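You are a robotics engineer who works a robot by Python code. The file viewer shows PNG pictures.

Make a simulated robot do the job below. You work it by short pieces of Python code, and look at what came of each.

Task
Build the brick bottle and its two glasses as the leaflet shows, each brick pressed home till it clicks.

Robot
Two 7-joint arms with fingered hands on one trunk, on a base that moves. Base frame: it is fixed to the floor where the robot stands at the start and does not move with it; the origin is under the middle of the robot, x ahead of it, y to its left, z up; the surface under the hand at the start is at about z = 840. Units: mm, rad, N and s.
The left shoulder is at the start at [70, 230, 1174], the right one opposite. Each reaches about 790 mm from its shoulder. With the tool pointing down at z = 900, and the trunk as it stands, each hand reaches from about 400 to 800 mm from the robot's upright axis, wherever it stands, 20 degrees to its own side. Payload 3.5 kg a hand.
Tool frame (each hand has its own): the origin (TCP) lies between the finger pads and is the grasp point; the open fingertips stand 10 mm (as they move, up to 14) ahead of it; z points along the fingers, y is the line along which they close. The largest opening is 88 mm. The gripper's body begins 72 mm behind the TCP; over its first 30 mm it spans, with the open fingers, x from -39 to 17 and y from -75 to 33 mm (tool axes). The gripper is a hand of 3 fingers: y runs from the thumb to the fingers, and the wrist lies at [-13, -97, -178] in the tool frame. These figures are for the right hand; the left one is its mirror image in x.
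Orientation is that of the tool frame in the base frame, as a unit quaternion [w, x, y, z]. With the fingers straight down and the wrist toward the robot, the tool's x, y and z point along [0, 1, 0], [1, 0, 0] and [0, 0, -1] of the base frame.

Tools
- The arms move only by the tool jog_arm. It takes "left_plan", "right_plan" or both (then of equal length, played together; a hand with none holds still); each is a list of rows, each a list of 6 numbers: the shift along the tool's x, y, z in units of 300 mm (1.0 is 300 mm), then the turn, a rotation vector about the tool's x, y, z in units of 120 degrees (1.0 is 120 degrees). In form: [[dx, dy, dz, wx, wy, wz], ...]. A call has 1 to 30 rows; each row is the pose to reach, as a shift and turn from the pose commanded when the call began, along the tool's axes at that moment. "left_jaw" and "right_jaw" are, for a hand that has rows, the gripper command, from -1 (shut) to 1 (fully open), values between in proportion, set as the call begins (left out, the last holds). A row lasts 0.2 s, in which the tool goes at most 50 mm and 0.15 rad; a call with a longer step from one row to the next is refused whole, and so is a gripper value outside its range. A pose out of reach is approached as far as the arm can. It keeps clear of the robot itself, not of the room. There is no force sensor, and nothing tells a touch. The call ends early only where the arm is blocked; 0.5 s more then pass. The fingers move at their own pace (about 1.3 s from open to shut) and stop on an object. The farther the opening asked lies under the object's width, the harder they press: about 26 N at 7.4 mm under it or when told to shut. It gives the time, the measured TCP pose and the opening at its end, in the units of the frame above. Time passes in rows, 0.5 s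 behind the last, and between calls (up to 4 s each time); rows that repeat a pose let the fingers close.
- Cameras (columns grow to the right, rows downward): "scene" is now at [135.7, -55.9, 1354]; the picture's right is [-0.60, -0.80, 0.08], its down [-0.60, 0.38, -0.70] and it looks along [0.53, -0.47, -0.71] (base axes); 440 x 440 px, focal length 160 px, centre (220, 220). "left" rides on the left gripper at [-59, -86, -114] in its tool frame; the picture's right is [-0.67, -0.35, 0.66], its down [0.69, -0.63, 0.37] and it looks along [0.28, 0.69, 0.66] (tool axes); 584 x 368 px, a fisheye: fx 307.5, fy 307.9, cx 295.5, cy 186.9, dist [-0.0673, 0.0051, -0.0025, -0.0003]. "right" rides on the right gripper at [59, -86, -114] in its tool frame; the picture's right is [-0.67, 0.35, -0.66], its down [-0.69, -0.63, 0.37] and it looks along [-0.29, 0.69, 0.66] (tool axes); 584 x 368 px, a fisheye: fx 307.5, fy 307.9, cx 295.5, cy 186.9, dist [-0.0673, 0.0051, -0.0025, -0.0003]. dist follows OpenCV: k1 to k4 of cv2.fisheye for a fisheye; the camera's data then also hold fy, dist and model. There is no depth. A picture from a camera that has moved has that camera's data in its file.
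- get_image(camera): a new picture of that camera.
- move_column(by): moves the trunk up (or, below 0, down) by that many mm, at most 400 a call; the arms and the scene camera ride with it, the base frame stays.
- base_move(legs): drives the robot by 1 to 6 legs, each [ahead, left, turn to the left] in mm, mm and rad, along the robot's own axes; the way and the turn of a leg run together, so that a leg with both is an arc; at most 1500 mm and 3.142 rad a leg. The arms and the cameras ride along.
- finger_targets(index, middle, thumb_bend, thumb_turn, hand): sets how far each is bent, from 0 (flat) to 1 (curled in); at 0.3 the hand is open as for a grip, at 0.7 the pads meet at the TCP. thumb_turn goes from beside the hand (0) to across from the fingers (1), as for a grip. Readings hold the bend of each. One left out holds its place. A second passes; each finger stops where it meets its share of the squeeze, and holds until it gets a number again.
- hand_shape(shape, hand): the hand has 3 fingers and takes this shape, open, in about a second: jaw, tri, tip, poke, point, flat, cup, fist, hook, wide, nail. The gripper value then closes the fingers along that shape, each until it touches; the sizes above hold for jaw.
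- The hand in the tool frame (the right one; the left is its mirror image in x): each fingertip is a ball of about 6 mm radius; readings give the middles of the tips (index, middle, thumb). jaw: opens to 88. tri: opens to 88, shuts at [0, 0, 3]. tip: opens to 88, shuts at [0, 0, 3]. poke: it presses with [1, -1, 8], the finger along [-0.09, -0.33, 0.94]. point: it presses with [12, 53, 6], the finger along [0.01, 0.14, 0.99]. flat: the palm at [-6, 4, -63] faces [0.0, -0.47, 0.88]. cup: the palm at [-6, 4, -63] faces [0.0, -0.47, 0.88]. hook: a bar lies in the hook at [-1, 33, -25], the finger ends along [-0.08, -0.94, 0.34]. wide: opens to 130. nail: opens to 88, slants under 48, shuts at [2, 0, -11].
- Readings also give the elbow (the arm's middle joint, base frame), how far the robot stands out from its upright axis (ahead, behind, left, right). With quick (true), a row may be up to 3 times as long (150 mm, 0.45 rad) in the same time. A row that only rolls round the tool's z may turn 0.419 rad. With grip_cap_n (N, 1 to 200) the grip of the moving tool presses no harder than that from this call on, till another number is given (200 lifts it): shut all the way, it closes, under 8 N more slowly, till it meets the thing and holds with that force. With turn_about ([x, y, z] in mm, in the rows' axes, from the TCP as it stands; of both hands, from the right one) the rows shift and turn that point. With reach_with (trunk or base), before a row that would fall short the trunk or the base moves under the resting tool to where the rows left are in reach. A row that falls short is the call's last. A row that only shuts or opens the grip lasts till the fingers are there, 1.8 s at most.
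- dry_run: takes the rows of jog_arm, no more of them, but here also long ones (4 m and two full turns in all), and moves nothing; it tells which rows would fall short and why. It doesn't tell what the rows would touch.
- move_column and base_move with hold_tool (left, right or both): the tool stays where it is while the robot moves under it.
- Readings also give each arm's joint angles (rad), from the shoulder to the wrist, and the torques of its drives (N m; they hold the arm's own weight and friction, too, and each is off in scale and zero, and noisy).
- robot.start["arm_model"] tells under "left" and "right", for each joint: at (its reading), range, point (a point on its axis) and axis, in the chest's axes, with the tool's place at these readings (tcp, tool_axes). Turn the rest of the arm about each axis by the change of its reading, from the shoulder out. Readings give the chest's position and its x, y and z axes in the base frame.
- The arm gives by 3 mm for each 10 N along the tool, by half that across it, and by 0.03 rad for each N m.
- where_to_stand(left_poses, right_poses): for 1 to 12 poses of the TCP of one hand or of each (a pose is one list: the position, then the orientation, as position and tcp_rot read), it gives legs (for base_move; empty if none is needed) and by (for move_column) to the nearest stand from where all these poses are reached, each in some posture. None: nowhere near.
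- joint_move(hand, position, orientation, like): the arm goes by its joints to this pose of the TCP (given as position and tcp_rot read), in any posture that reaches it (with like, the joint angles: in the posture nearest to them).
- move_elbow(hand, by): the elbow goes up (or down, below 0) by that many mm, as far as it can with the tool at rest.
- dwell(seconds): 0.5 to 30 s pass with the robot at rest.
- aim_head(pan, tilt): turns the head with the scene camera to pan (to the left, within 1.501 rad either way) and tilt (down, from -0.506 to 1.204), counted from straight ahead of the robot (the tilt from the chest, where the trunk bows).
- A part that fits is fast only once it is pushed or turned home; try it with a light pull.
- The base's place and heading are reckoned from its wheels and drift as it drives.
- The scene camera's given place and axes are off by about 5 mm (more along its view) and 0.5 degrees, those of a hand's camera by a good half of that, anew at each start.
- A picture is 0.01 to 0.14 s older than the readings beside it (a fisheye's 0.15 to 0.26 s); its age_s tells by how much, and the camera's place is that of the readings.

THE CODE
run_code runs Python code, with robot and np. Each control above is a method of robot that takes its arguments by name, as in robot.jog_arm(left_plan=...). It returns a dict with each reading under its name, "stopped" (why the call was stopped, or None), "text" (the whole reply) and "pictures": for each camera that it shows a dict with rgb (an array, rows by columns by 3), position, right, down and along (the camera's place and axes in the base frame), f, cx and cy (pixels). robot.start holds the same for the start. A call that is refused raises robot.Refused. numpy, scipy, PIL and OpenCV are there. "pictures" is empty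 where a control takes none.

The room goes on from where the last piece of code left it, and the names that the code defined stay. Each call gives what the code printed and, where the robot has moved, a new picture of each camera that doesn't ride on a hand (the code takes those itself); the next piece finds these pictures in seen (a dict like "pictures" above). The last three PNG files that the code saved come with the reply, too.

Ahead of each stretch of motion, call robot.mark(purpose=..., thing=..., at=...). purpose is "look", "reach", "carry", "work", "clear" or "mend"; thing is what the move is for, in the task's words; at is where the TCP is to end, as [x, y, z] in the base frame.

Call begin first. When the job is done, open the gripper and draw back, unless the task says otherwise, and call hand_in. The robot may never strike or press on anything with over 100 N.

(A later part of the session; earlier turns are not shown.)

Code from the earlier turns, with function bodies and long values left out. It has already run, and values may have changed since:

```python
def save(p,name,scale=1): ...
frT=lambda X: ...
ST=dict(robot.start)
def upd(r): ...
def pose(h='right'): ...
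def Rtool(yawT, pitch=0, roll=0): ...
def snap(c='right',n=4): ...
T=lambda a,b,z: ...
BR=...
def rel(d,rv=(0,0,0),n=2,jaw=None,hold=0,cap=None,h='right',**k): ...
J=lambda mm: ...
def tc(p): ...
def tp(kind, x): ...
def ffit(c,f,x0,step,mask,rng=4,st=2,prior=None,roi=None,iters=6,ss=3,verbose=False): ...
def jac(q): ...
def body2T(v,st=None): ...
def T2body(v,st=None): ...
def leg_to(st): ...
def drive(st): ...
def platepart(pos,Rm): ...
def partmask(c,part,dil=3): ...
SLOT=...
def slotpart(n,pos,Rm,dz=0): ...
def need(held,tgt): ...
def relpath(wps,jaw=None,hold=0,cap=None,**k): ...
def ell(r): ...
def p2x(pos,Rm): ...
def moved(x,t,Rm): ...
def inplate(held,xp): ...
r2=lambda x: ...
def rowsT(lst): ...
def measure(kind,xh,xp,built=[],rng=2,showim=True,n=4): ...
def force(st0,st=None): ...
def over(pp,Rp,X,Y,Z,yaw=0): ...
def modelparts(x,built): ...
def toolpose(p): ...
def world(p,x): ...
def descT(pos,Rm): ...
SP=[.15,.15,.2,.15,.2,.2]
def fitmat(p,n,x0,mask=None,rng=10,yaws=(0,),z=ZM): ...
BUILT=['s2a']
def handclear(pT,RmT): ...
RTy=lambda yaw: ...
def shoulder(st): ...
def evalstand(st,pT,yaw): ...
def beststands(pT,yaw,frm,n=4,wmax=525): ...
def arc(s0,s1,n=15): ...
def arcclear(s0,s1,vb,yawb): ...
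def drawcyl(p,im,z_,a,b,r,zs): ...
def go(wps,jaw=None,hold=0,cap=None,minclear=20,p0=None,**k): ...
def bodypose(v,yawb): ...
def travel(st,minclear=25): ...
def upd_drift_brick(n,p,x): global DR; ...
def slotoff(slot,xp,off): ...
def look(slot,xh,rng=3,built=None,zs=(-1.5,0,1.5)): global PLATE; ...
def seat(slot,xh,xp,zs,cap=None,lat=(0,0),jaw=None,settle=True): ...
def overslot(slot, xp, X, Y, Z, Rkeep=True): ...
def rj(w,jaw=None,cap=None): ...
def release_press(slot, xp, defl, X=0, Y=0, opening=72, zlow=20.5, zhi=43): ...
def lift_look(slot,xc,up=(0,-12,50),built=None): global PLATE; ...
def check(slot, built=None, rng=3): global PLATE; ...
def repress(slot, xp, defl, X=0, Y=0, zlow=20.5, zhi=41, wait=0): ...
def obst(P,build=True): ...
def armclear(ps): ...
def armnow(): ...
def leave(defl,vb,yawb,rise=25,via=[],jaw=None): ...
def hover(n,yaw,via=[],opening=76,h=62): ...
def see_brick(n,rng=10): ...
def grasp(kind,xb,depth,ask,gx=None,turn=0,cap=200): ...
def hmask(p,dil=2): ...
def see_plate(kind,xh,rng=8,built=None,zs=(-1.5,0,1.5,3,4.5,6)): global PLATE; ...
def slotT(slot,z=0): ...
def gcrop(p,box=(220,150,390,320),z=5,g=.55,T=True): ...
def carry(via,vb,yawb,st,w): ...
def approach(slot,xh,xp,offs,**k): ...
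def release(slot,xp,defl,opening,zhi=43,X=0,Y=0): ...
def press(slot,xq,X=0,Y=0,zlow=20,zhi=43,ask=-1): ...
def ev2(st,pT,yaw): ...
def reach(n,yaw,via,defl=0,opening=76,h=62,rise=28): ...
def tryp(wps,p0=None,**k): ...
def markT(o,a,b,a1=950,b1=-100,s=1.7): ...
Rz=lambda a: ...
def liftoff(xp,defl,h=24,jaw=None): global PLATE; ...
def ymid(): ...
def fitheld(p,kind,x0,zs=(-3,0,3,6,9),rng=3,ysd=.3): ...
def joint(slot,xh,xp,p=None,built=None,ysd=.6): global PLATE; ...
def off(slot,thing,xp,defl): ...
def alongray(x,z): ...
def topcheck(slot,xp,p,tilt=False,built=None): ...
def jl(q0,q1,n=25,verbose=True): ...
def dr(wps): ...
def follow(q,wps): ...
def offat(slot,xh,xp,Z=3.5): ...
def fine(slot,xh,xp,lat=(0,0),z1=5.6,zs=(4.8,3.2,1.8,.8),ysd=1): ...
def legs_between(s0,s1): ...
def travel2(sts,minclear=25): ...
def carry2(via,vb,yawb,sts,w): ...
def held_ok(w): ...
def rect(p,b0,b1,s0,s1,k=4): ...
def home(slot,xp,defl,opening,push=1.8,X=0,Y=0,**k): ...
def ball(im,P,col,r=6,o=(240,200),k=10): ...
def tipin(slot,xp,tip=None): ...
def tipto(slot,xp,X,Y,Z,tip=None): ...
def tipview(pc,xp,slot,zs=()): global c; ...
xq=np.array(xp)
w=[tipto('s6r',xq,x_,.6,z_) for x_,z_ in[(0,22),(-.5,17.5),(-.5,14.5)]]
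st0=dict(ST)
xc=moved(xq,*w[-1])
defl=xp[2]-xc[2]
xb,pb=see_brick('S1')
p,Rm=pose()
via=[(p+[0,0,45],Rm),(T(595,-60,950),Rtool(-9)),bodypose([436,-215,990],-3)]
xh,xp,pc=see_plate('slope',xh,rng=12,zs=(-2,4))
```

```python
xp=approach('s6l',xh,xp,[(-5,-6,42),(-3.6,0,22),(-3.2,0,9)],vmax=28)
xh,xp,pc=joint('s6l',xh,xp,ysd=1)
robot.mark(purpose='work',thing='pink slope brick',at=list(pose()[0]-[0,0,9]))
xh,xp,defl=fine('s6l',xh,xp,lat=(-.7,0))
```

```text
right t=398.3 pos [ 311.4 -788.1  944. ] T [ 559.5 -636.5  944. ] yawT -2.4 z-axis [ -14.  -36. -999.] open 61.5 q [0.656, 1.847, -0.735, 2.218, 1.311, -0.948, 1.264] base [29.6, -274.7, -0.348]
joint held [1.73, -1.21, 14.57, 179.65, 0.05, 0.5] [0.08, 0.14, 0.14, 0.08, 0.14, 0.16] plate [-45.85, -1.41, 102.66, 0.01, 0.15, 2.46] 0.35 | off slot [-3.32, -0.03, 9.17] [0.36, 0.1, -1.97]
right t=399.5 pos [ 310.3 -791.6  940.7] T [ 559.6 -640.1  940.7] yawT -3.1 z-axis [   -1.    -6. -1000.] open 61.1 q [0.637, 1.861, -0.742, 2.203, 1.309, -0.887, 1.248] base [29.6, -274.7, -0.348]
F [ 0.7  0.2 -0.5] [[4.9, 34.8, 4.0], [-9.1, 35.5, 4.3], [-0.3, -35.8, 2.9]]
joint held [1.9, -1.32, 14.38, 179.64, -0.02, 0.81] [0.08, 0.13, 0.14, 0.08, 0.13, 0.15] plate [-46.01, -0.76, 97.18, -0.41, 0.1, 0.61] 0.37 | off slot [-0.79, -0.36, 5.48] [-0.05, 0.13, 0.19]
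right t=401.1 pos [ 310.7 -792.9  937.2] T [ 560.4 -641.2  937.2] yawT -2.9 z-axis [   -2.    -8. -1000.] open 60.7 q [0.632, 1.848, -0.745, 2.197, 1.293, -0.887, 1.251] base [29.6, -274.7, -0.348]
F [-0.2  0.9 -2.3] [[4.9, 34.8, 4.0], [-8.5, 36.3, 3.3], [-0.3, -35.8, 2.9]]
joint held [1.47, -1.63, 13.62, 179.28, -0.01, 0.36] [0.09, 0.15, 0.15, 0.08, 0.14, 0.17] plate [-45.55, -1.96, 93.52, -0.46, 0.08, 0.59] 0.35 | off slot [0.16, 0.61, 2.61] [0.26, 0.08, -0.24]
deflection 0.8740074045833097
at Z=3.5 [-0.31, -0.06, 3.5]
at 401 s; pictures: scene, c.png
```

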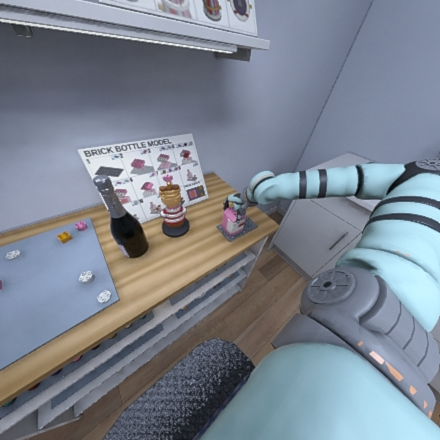

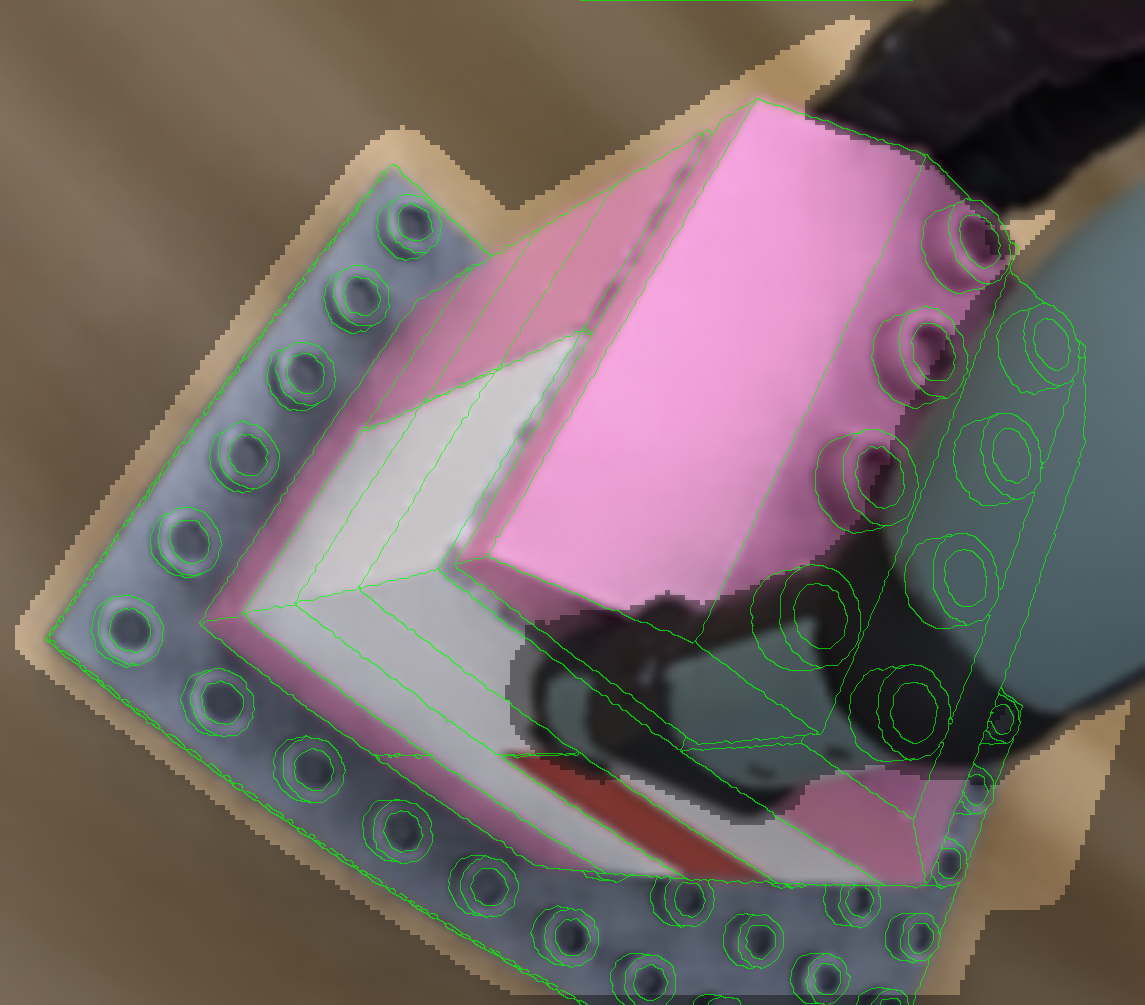

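```python
rel([0,0,2.2],n=1)
xq=release('s6l',xp,defl+2.2,74,X=-7.1,Y=0)
rel([0,0,0],n=1,jaw=-1,cap=200)
w=[overslot('s6l',xq,-7.1,0,z) for z in(38,33,30.5)];rj(w);upd(robot.dwell(seconds=.5));xc=moved(xq,*w[-1])
pc=snap('right',6);c=tc(pc);x0=xc+[0,0,1,0,0,0]
xp,sd,v=ffit(c,lambda x:modelparts(x,BUILT),x0,SP,hmask(pc)|partmask(c,slotoff('s6l',x0,(0,0,3))),rng=3,st=1.5,ss=2,prior=(x0,[30,30,3,10,.5,.5]),iters=4);PLATE=world(pc,xp)
print(r2(xc),r2(xp));tipview(pc,xp,'s6l');save(pc,'r.png',2)
```

```text
[-54.1, -1.0, 107.3, 0.0, 0.0, 0.0] [-54.18, -0.78, 109.26, 0.2, -0.31, 0.21]
[-14.7  -4.1  29.8]
[ 0.1 -0.9 30.4]
[-7.4  1.  32.1]
at 408 s; pictures: scene, z.png, r.png
```

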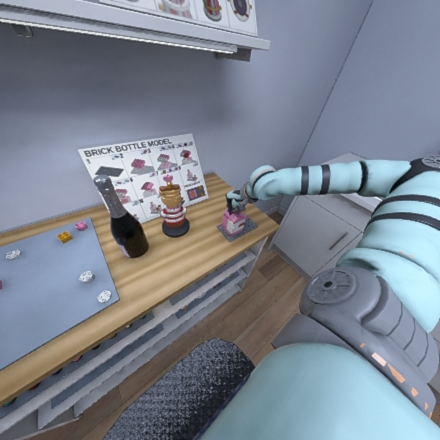

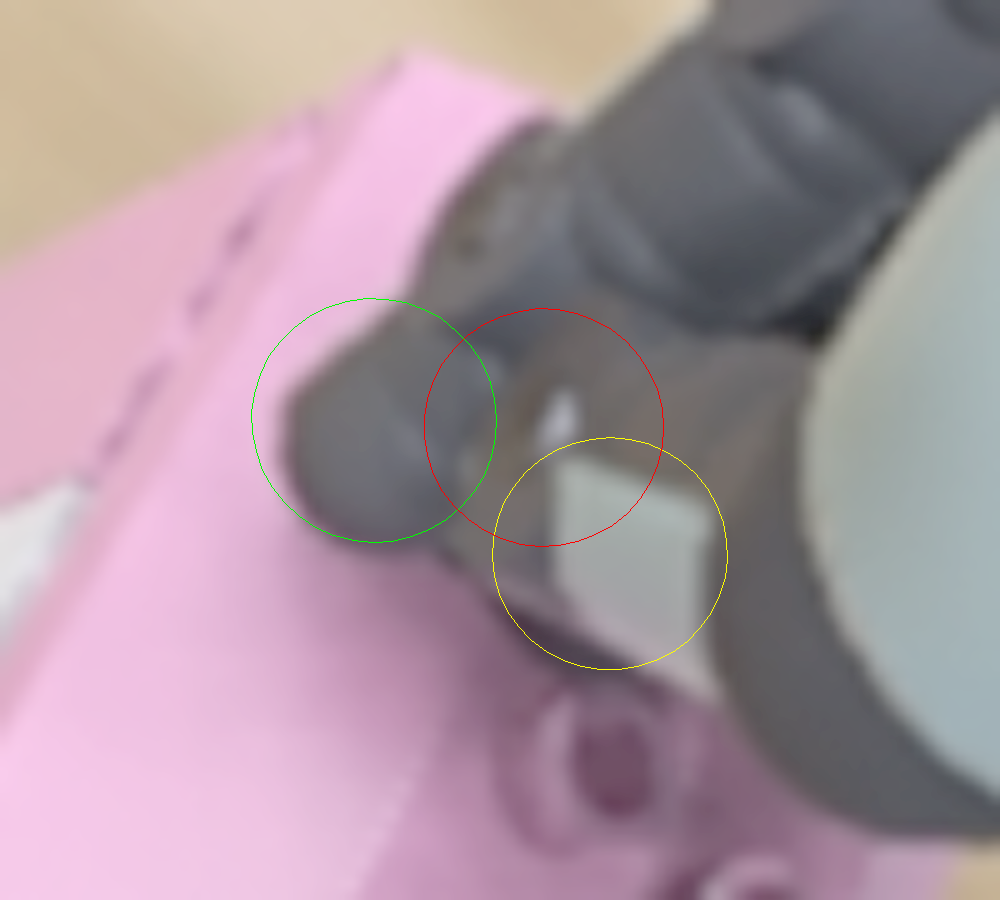

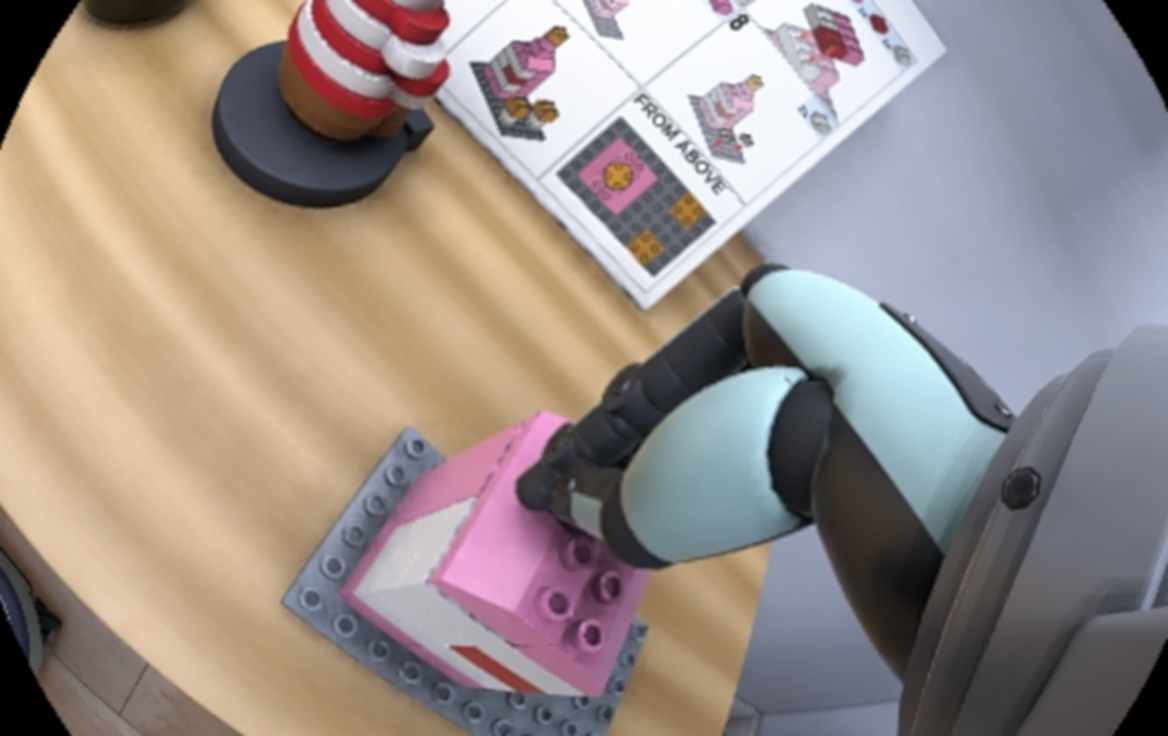

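```python
xq=np.array(xp);xq[2]-=2
w=[overslot('s6l',xq,-7.1,0,z) for z in(27,21.5,17.5)];st0=dict(ST);rj(w);upd(robot.dwell(seconds=.5));xc=moved(xq,*w[-1]);print(force(st0))
xp,pc=check('s6l',rng=6);defl=xp[2]-xc[2];print(ST['right_fingertips'],defl);v=topcheck('s6l',xp,pc,True,built=BUILT)
```

```text
[ -4.9   2.5 -11.7]
plate pred [-54.81, -1.56, 104.45, 0.2, 0.38, 0.3] fit [-54.7, -1.98, 105.49, 0.31, 0.39, 0.27] 0.4 world ([555.81, -686.05, 843.83], -2.8)
s6l height 0.09 tilt about X 0.18 about Y -0.28 [0.12, 0.13, 0.21]
[[5.7, -3.0, 1.7], [-9.1, 0.1, 1.1], [-1.6, 2.0, -0.6]] 11.373205420035035
s6l top height [-0.41, -0.25, 0.25] [0.14, 0.15, 0.23]
at 409 s; pictures: scene, c.png, r.png
```

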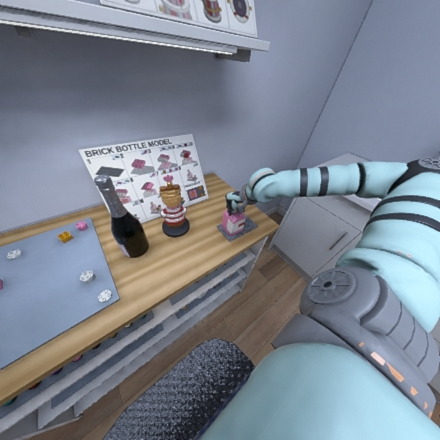

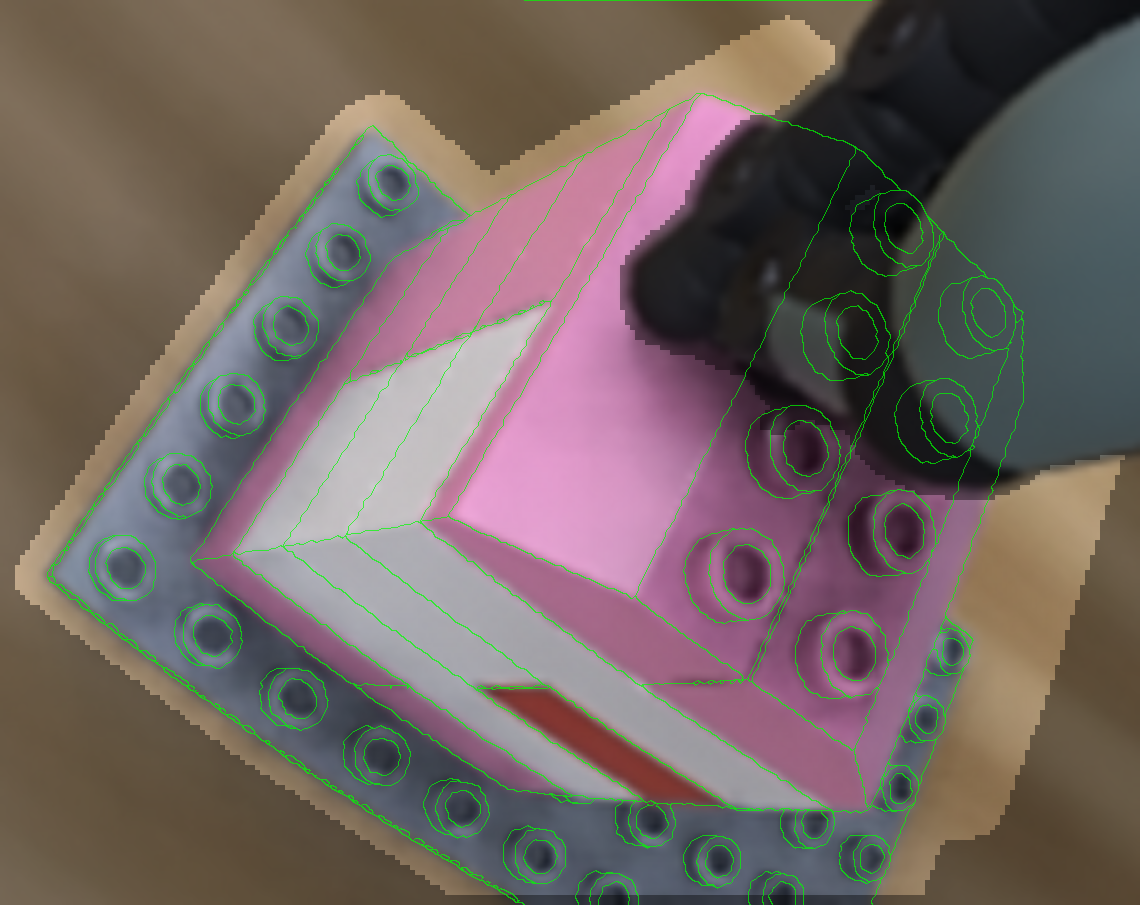

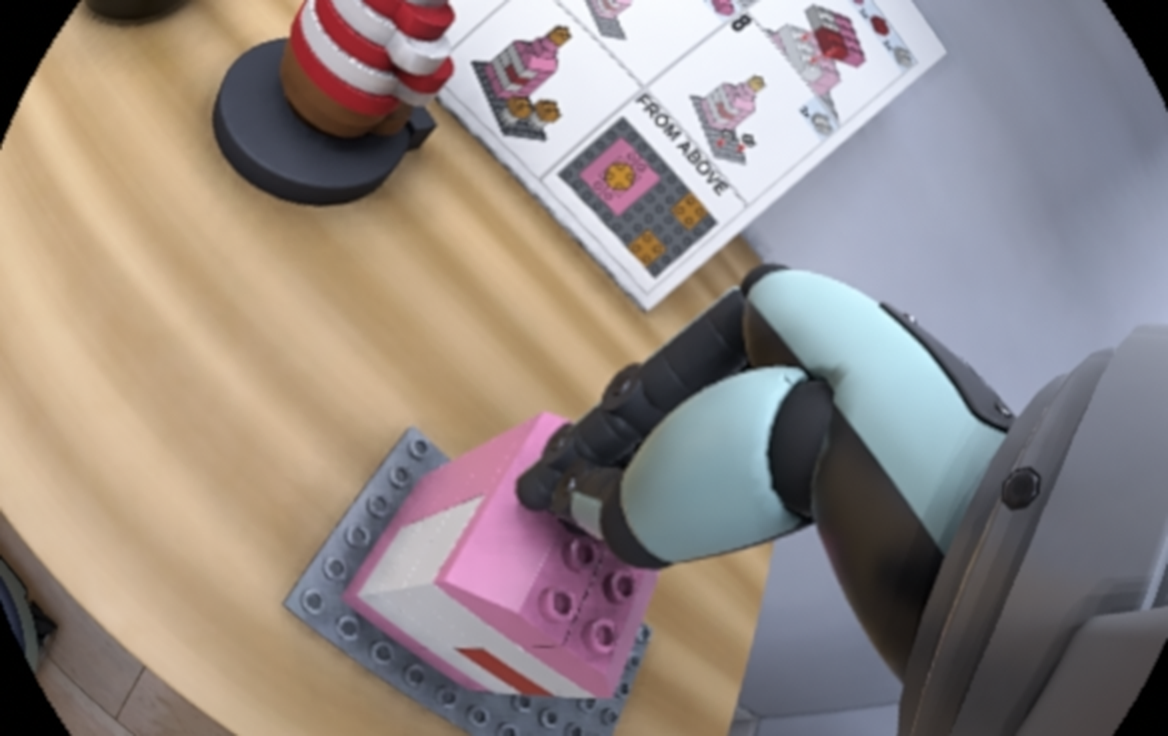

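```python
BUILT.append('s6l')
xp,pc=off('s6l','pink slope brick',xp,defl)
robot.mark(purpose='reach',thing='pink 2x2 brick',at=list(T(759,56,859)))
go([(T(553,-570,990),Rtool(-2)),bodypose([430,-230,985],0),bodypose([425,-40,965],3),bodypose([455,40,948],5)],jaw=J(46))
travel((140,65,0))
hover('Pk',5.3,opening=46)
xb,pb=see_brick('Pk')
```

```text
plate pred [-52.4, -1.06, 130.01, 0.19, -0.08, -0.1] fit [-54.07, -0.18, 126.86, 0.25, -0.04, -0.22] [0.03, 0.03, 0.06, 0.02, 0.02, 0.02] 0.4
world ([556.61, -687.76, 846.97], -2.9)
plate moved [0.18, -1.89, 3.14] [[5.7, -3.0, 1.7], [-9.1, -0.1, 2.2], [-1.6, 2.0, -0.6]]
rows 12 clear 31 elbow [ 492.6 -515.  1102.9]
right t=413.2 pos [ 471.6 -392.3  949.8] T [ 576.4 -209.8  949.8] yawT 4.5 z-axis [   -3.     0. -1000.] open 44.1 q [1.475, 0.473, -1.176, 1.934, 1.489, -2.105, 2.278] base [29.6, -274.7, -0.348]
leg [18.79, 313.558, 0.003] now [140.3  60.8  -0. ]
arc clear 52
rows 6 clear 170 elbow [ 502.4 -205.2 1075.7]
right t=417.4 pos [ 733.6 -204.8  908. ] T [759.6  55.2 908. ] yawT 5.2 z-axis [   -2.    -1. -1000.] open 44.1 q [1.391, 0.447, -1.07, 1.319, 1.173, -1.546, 1.51] base [152.6, 9.7, -0.345]
arm clear 133
Pk pred [-0.13, -1.94, 63.12, -0.1, 0.28, 0.14] fit [-3.07, -4.55, 62.47, 0.38, 0.28, 0.14] [0.1, 0.14, 0.28, 0.13] 0.45
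drift [ 2.4 -8. ]
at 418 s; pictures: scene, r.png, c.png
```

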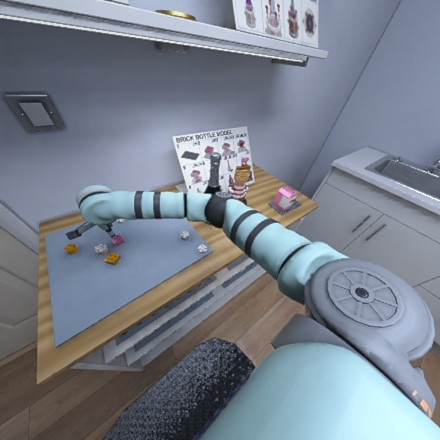

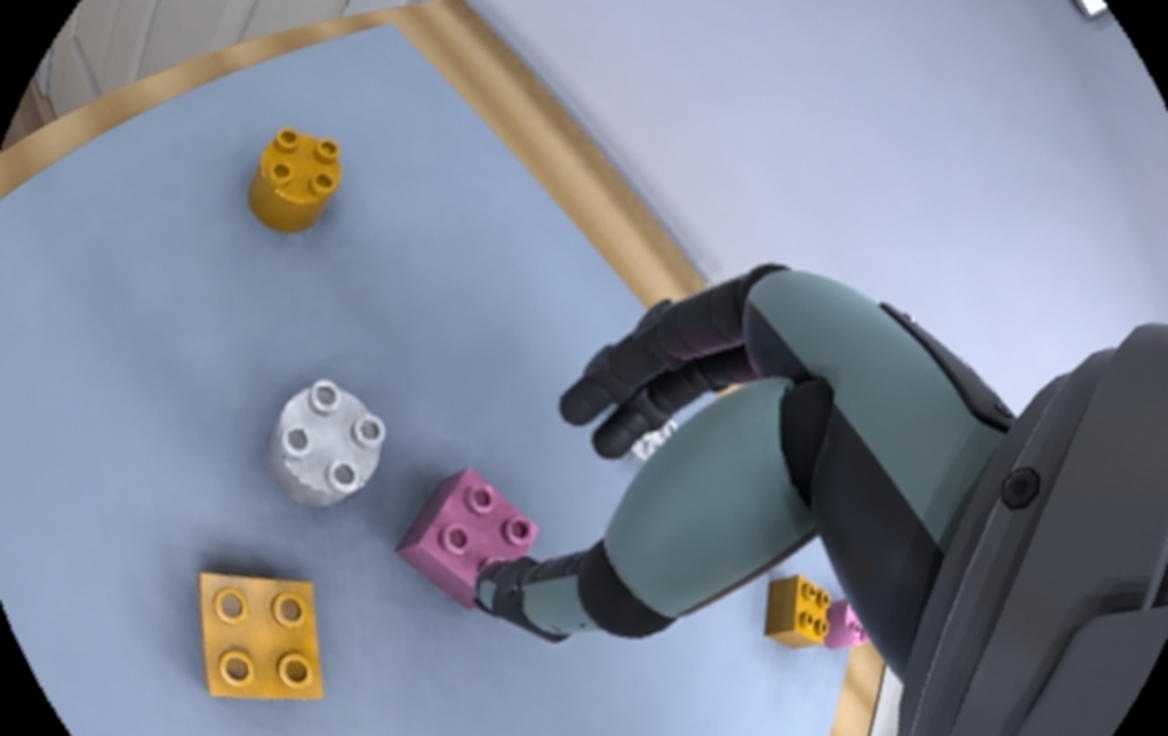

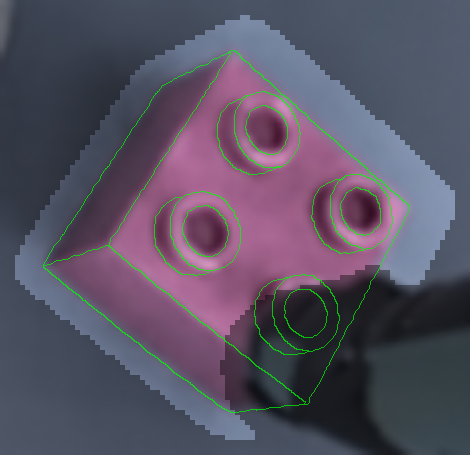

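```python
xh=grasp('22',xb,13.5,0,cap=8);held_ok(31.6)
robot.mark(purpose='carry',thing='pink 2x2 brick',at=list(frT(slotT('s7a',17))))
p,Rm=pose()
via=[(p+[0,0,45],Rm),(T(690,10,950),Rtool(4)),bodypose([440,-205,1000],0)]
carry2(via,[408,-400,1020],-2.5,[(115,-262,0)],31.6)
del BR['Pk']
PLATE=(PLATE[0]-[0,0,PLATE[0][2]-844.2],PLATE[1])
xh,xp,pc=see_plate('22',xh,rng=12,zs=(-2,4));save(pc,'r.png',2)
```

```text
right t=421.0 pos [ 729.3 -208.5  859.9] T [756.9  50.3 859.9] yawT 5.2 z-axis [   -5.     4. -1000.] open 28.5 q [1.314, 0.426, -1.101, 1.286, 1.073, -1.443, 1.487] base [152.6, 9.7, -0.345]
z before 859.9 [[5.4, 19.8, 2.7], [-8.7, 19.9, 3.7], [-0.5, -21.4, 1.5]] [0.58, 0.58, 0.57, 1.0]
rows 15 clear 44 elbow [ 192.1 -443.1 1291. ]
right t=424.7 pos [ 398.8 -503.4 1019.4] T [ 545.5 -339.  1019.4] yawT -2.7 z-axis [    7.     0. -1000.] open 27.7 q [0.824, 2.168, -0.815, 2.285, 1.66, -0.777, 1.012] base [152.6, 9.7, -0.345]
legs [[-25.31, -322.71, 0.0]] now [ 108.1 -252.    -0.3] clear 44
right t=427.9 pos [ 268.3 -792.4 1019.8] T [ 520.3 -655.1 1019.8] yawT -2.7 z-axis [    7.     0. -1000.] open 26.9 q [0.826, 2.171, -0.817, 2.285, 1.663, -0.775, 1.009] base [16.7, -273.5, -0.35]
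held [1.58, -3.0, 14.07, 1.38, 0.31, -0.21] [0.14, 0.22, 0.21, 0.15, 0.22, 0.23] 0.57 ymid -3.2
plate pred [-31.25, 36.26, 176.43, 0.19, 0.45, -0.12] fit [-32.47, 33.91, 175.5, 0.4, 0.32, -0.1] [0.04, 0.04, 0.09, 0.03, 0.03, 0.02] 0.46
world ([554.2, -688.87, 845.11], -3.1)
at 428 s; pictures: scene, c.png, r.png
```

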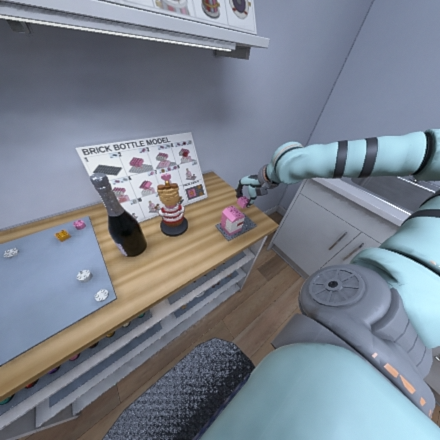

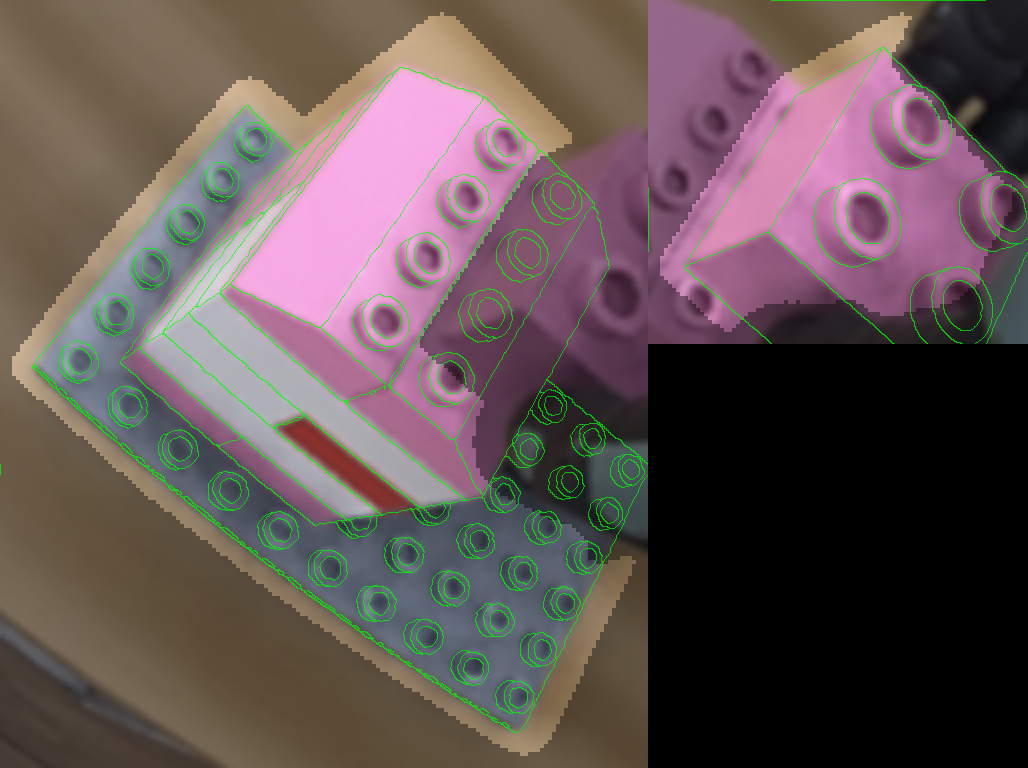

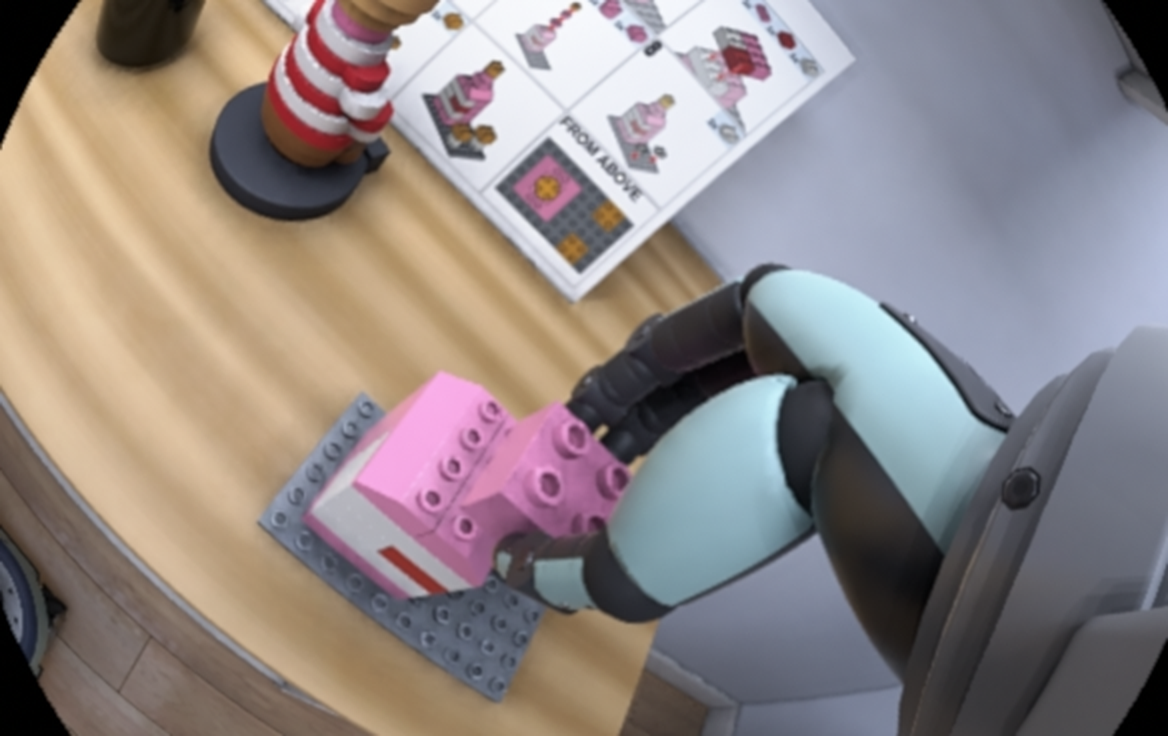

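```python
xp=approach('s7a',xh,xp,[(0,-7,36),(0,0,9)],vmax=28)
xh,xp,pc=joint('s7a',xh,xp,ysd=.6)
robot.mark(purpose='work',thing='pink 2x2 brick',at=list(pose()[0]-[0,0,9]))
xh,xp,defl=fine('s7a',xh,xp,ysd=.6)
```

```text
right t=430.4 pos [ 302.7 -807.3  963.7] T [ 557.8 -657.5  963.7] yawT -1.6 z-axis [    6.    -5. -1000.] open 27.1 q [0.747, 1.929, -0.819, 2.166, 1.442, -0.822, 1.093] base [16.7, -273.6, -0.35]
joint held [1.2, -2.37, 14.68, 1.33, 0.0, -0.48] [0.11, 0.22, 0.21, 0.12, 0.19, 0.16] plate [-29.98, -4.43, 119.72, 1.31, 0.38, 0.15] 0.39 | off slot [0.52, 0.64, 8.97] [-0.01, 0.39, -0.62]
right t=431.6 pos [ 302.4 -807.6  959.7] T [ 557.6 -657.9  959.7] yawT -1.7 z-axis [    3.    14. -1000.] open 27.1 q [0.744, 1.922, -0.822, 2.159, 1.454, -0.812, 1.08] base [16.7, -273.6, -0.35]
F [-0.7 -0.3  1. ] [[4.5, 18.4, 2.8], [-9.8, 19.4, 3.3], [0.5, -21.1, 3.2]]
joint held [1.47, -3.03, 14.01, 1.44, 0.35, -0.51] [0.13, 0.21, 0.2, 0.1, 0.18, 0.18] plate [-33.23, -2.83, 115.74, 1.29, -0.13, -0.68] 0.41 | off slot [-1.49, -0.73, 6.13] [-0.14, -0.48, 0.15]
right t=433.2 pos [ 304.3 -808.1  956.8] T [ 559.5 -657.7  956.8] yawT -1.5 z-axis [    7.     5. -1000.] open 27.0 q [0.735, 1.92, -0.827, 2.159, 1.424, -0.799, 1.089] base [16.7, -273.6, -0.35]
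F [-1.7  0.9 -4.2] [[4.5, 18.4, 2.8], [-9.8, 19.4, 3.3], [0.5, -21.1, 3.2]]
joint held [1.72, -3.19, 13.09, 1.66, 0.59, -0.59] [0.13, 0.23, 0.21, 0.12, 0.19, 0.17] plate [-31.37, -3.69, 112.51, 1.47, 0.32, -0.39] 0.38 | off slot [-0.39, -0.89, 3.64] [-0.19, -0.26, -0.2]
deflection 1.9878321178443912
at Z=3.5 [-0.32, -0.78, 3.5]
at 433 s; pictures: scene, c.png
```

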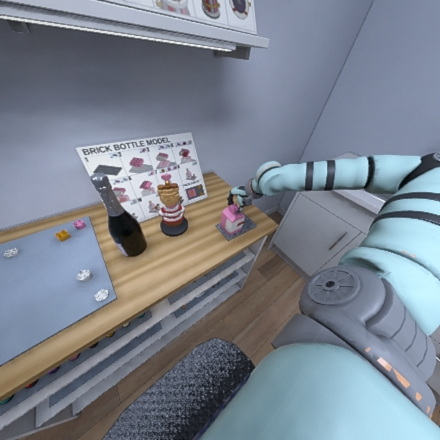

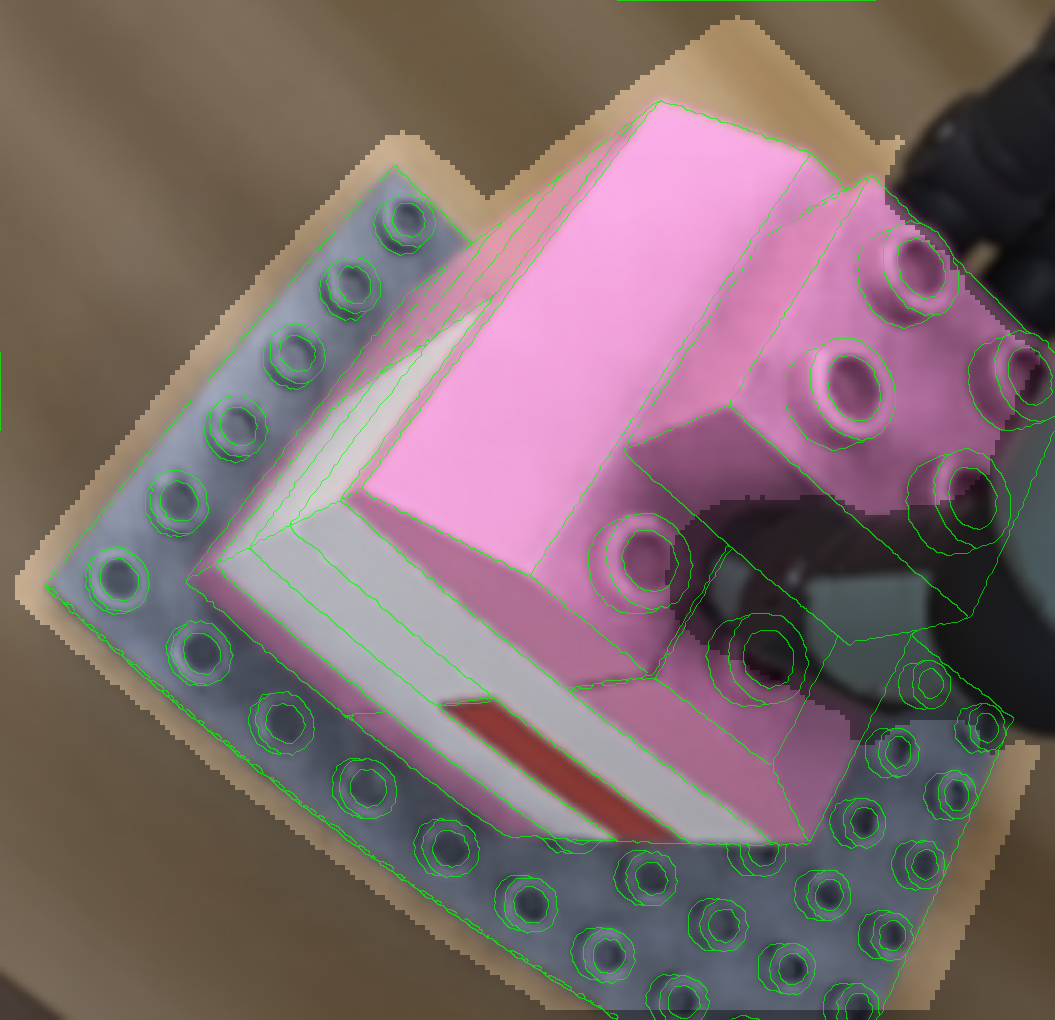

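```python
def wiggle(slot,xh,xp,defl,ysd=.6,zend=.3,gain=1.0):
    o,_,_=offat(slot,xh,xp);xq=np.array(xp);xq[2]-=defl;k=SLOT[slot][0];e=(1-gain)*o[:2]
    w=[need(tp(k,xh),slotoff(slot,xq,t)) for t in[(o[0],o[1],o[2]-.6),(e[0],e[1],o[2]-.6),(e[0],e[1],o[2]-1.8),(e[0]*.5,e[1]*.5,o[2]-3.5+zend)]]
    rj(w);upd(robot.dwell(seconds=.5));xc=moved(xq,*w[-1])
    xh,xp,pc=joint(slot,xh,xp,ysd=ysd);defl=xp[2]-xc[2];offat(slot,xh,xp);print('deflection',defl);return xh,xp,defl
xh,xp,defl=wiggle('s7a',xh,xp,defl,gain=1.2)
```

```text
at Z=3.5 [-0.32, -0.78, 3.5]
joint held [1.54, -3.12, 13.31, 1.88, 0.53, -0.82] [0.13, 0.21, 0.2, 0.11, 0.18, 0.17] plate [-31.76, -4.53, 112.16, 1.69, 0.54, -0.65] 0.4 | off slot [-0.18, -0.46, 3.23] [-0.19, 0.01, -0.17]
at Z=3.5 [-0.3, -0.66, 3.5]
deflection 2.9803562670581414
at 435 s; pictures: scene, c.png
```

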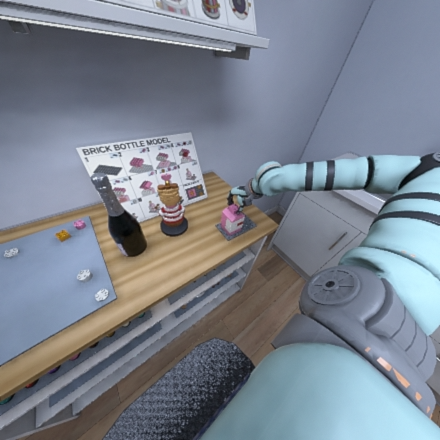

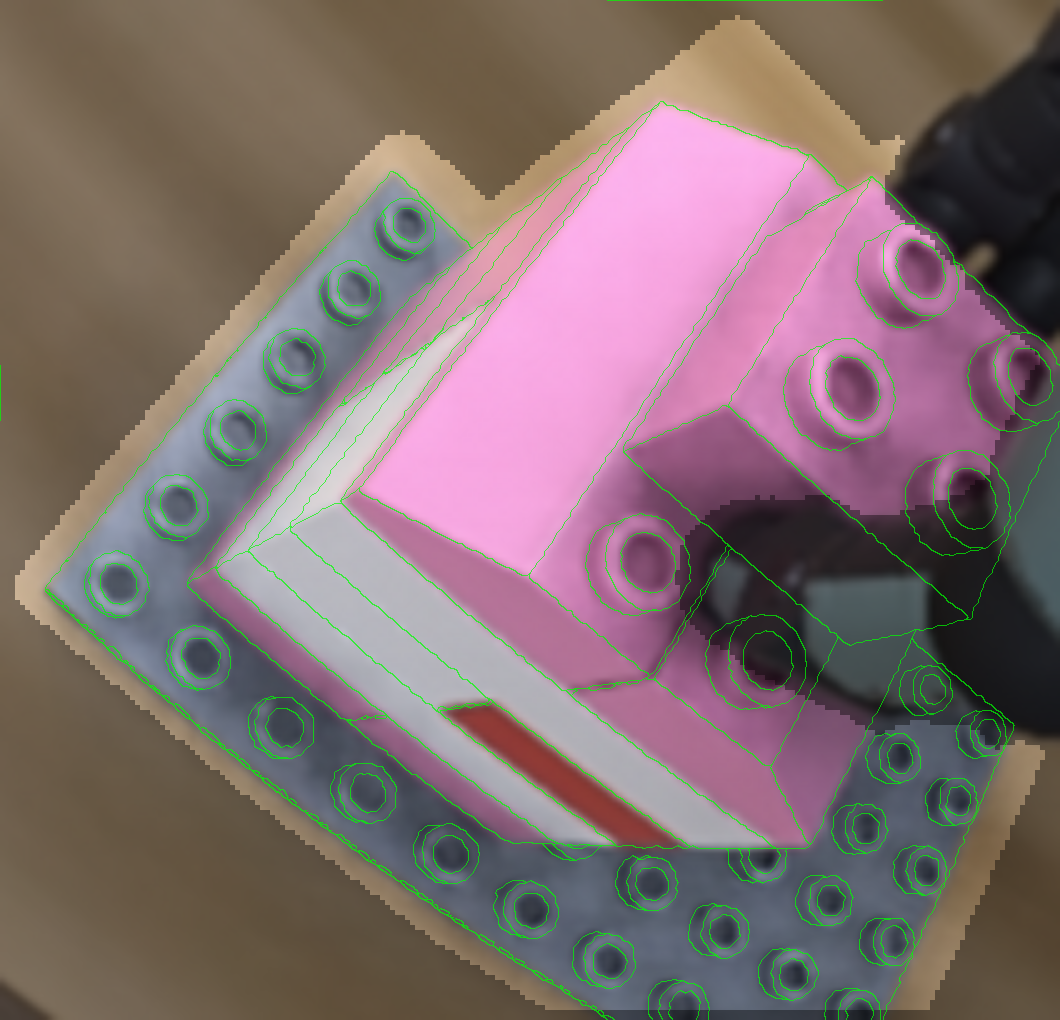

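```python
xp,defl,pc=home('s7a',xp,defl,42,push=0,zlow=21)
```

```text
shut to 0.2
right t=440.2 pos [ 303.3 -805.2  970.9] T [ 557.6 -655.3  970.9] yawT -3.0 z-axis [    8.    -2. -1000.] open 0.2 q [0.747, 1.929, -0.799, 2.164, 1.457, -0.846, 1.117] base [16.7, -273.6, -0.35]
F [ -8.4   1.8 -13.9]
plate pred [-32.63, -2.99, 126.98, 0.18, 0.46, -0.02] fit [-32.5, -2.92, 126.37, 0.26, 0.45, -0.17] 0.37 world ([554.95, -687.53, 844.52], -3.2)
s7a height 0.29 tilt about X 0.60 about Y -0.84 [0.2, 0.24, 0.21]
deflection 9.283442663808543 [[4.8, -1.9, 2.1], [-9.1, -0.1, -0.1], [-0.7, 3.7, 0.7]]
s7a top height [0.18, 0.56, -0.59] [0.21, 0.26, 0.22]
at 440 s; pictures: scene, c.png, r.png
```

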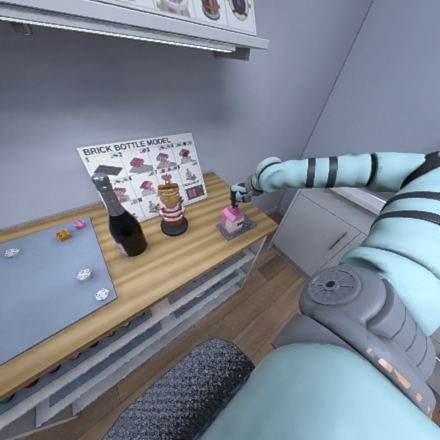

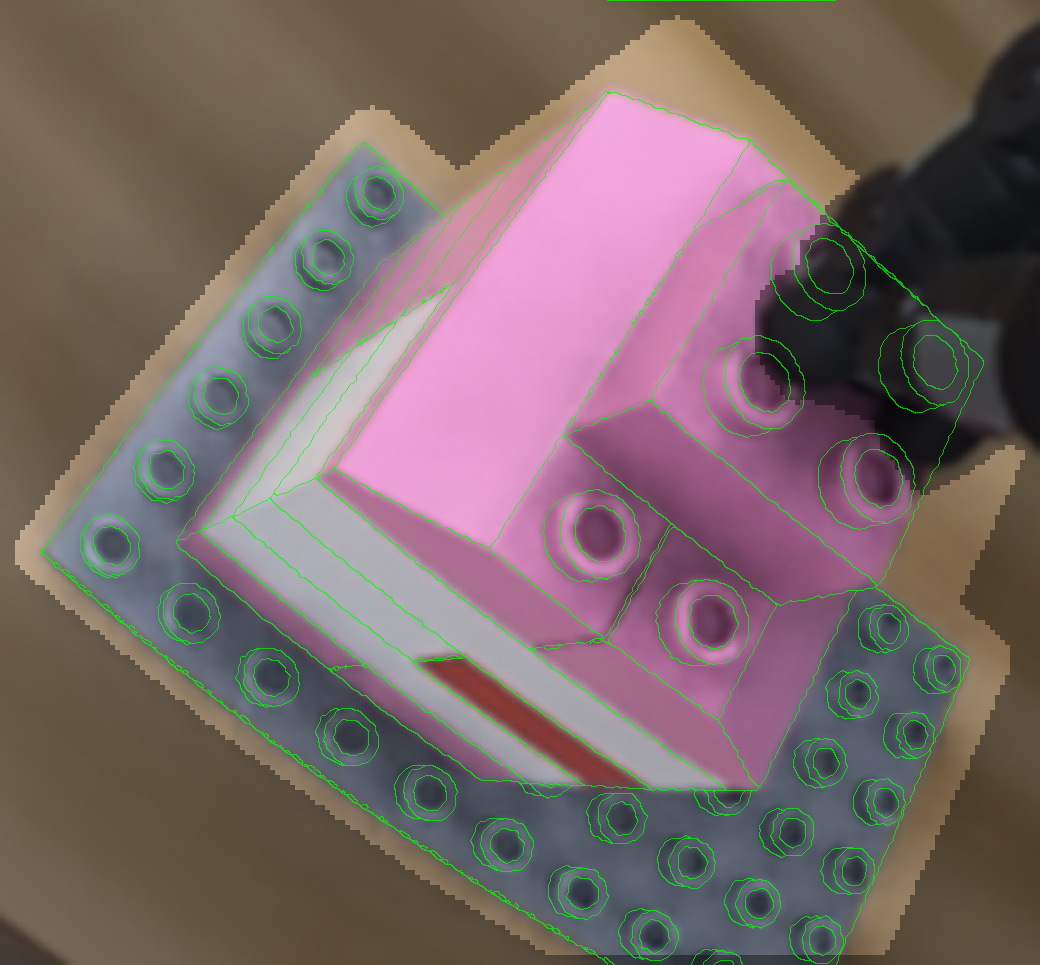

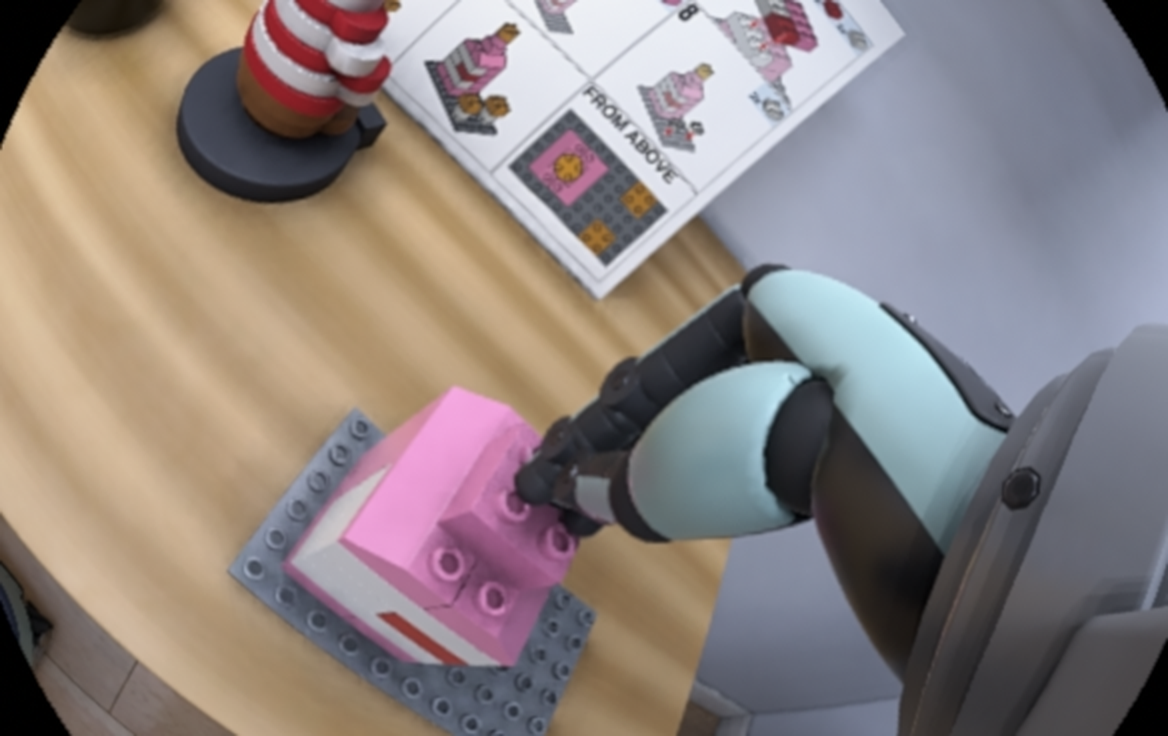

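```python
BUILT.append('s7a')
xp,pc=off('s7a','pink 2x2 brick',xp,defl)
xp,pc=check('s7a');topcheck('s7a',xp,pc);topcheck('s7a',xp,pc,True)
for st in [(135,60,22),(135,110,22),(135,160,22),(125,100,28)]:
    for yw in(16,0,-15):
        w=np.array([881,-172,860])+RTy(yw)@[-13,-97,-178]
        print(st,yw,round(np.linalg.norm((w-shoulder(st))[:2])),ev2(st,[881,-172,860],yw),round(handclear(np.array([881,-172,860.]),RTy(yw))))
```

```text
plate pred [-31.0, -1.18, 148.9, 0.24, -0.14, -0.31] fit [-30.97, -1.61, 149.61, 0.26, -0.13, -0.27] [0.03, 0.03, 0.07, 0.02, 0.02, 0.02] 0.44
world ([554.52, -687.48, 843.81], -3.3)
plate moved [-0.38, 0.2, -0.71] [[5.1, 0.3, 1.9], [-9.8, -0.2, 0.5], [-0.6, 4.1, -0.5]]
plate pred [-30.97, -1.69, 149.5, 0.25, -0.14, -0.27] fit [-30.99, -1.37, 149.63, 0.25, -0.13, -0.27] 0.45 world ([554.84, -687.52, 843.68], -3.3)
s7a height -0.11 tilt about X 0.15 about Y -0.43 [0.13, 0.16, 0.13]
s7a top height [-0.3] [0.07]
s7a top height [-0.02, 0.25, -0.47] [0.13, 0.16, 0.14]
(135, 60, 22) 16 510 (np.float64(1.13), -22, [1.2, 1.3, -1.4, 1.2, 1.7, -0.6, 0.5]) 38
(135, 60, 22) 0 499 (np.float64(1.21), -7, [1.2, 1.3, -1.3, 1.2, 1.4, -0.8, 1.1]) 43
(135, 60, 22) -15 497 (np.float64(1.22), 9, [1.2, 1.3, -1.3, 1.3, 1.3, -1.0, 1.5]) 49
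(135, 110, 22) 16 520 (np.float64(1.05), -3, [1.0, 1.3, -1.1, 1.1, 1.8, -0.7, 0.3]) 38
(135, 110, 22) 0 507 (np.float64(1.15), 10, [1.1, 1.4, -1.4, 1.2, 1.5, -0.7, 0.9]) 43
(135, 110, 22) -15 502 (np.float64(1.18), 26, [1.1, 1.3, -1.3, 1.2, 1.3, -0.9, 1.3]) 49
(135, 160, 22) 16 535 (np.float64(0.93), 18, [0.9, 0.5, 1.0, 1.0, 0.6, -1.6, -0.3]) 38
(135, 160, 22) 0 519 (np.float64(1.06), 30, [1.2, 1.4, -1.5, 1.1, 1.7, -0.6, 0.6]) 43
(135, 160, 22) -15 512 (np.float64(1.11), 44, [1.2, 1.4, -1.4, 1.1, 1.4, -0.8, 1.2]) 49
(125, 100, 28) 16 513 (np.float64(1.1), -5, [0.7, 1.4, -0.8, 1.1, 1.7, -0.8, 0.3]) 38
(125, 100, 28) 0 499 (np.float64(1.19), 9, [0.6, 1.4, -0.6, 1.2, 1.4, -0.9, 0.9]) 43
(125, 100, 28) -15 494 (np.float64(1.22), 24, [0.7, 1.3, -0.6, 1.3, 1.2, -1.1, 1.3]) 49
at 444 s; pictures: scene, c.png, r.png
```

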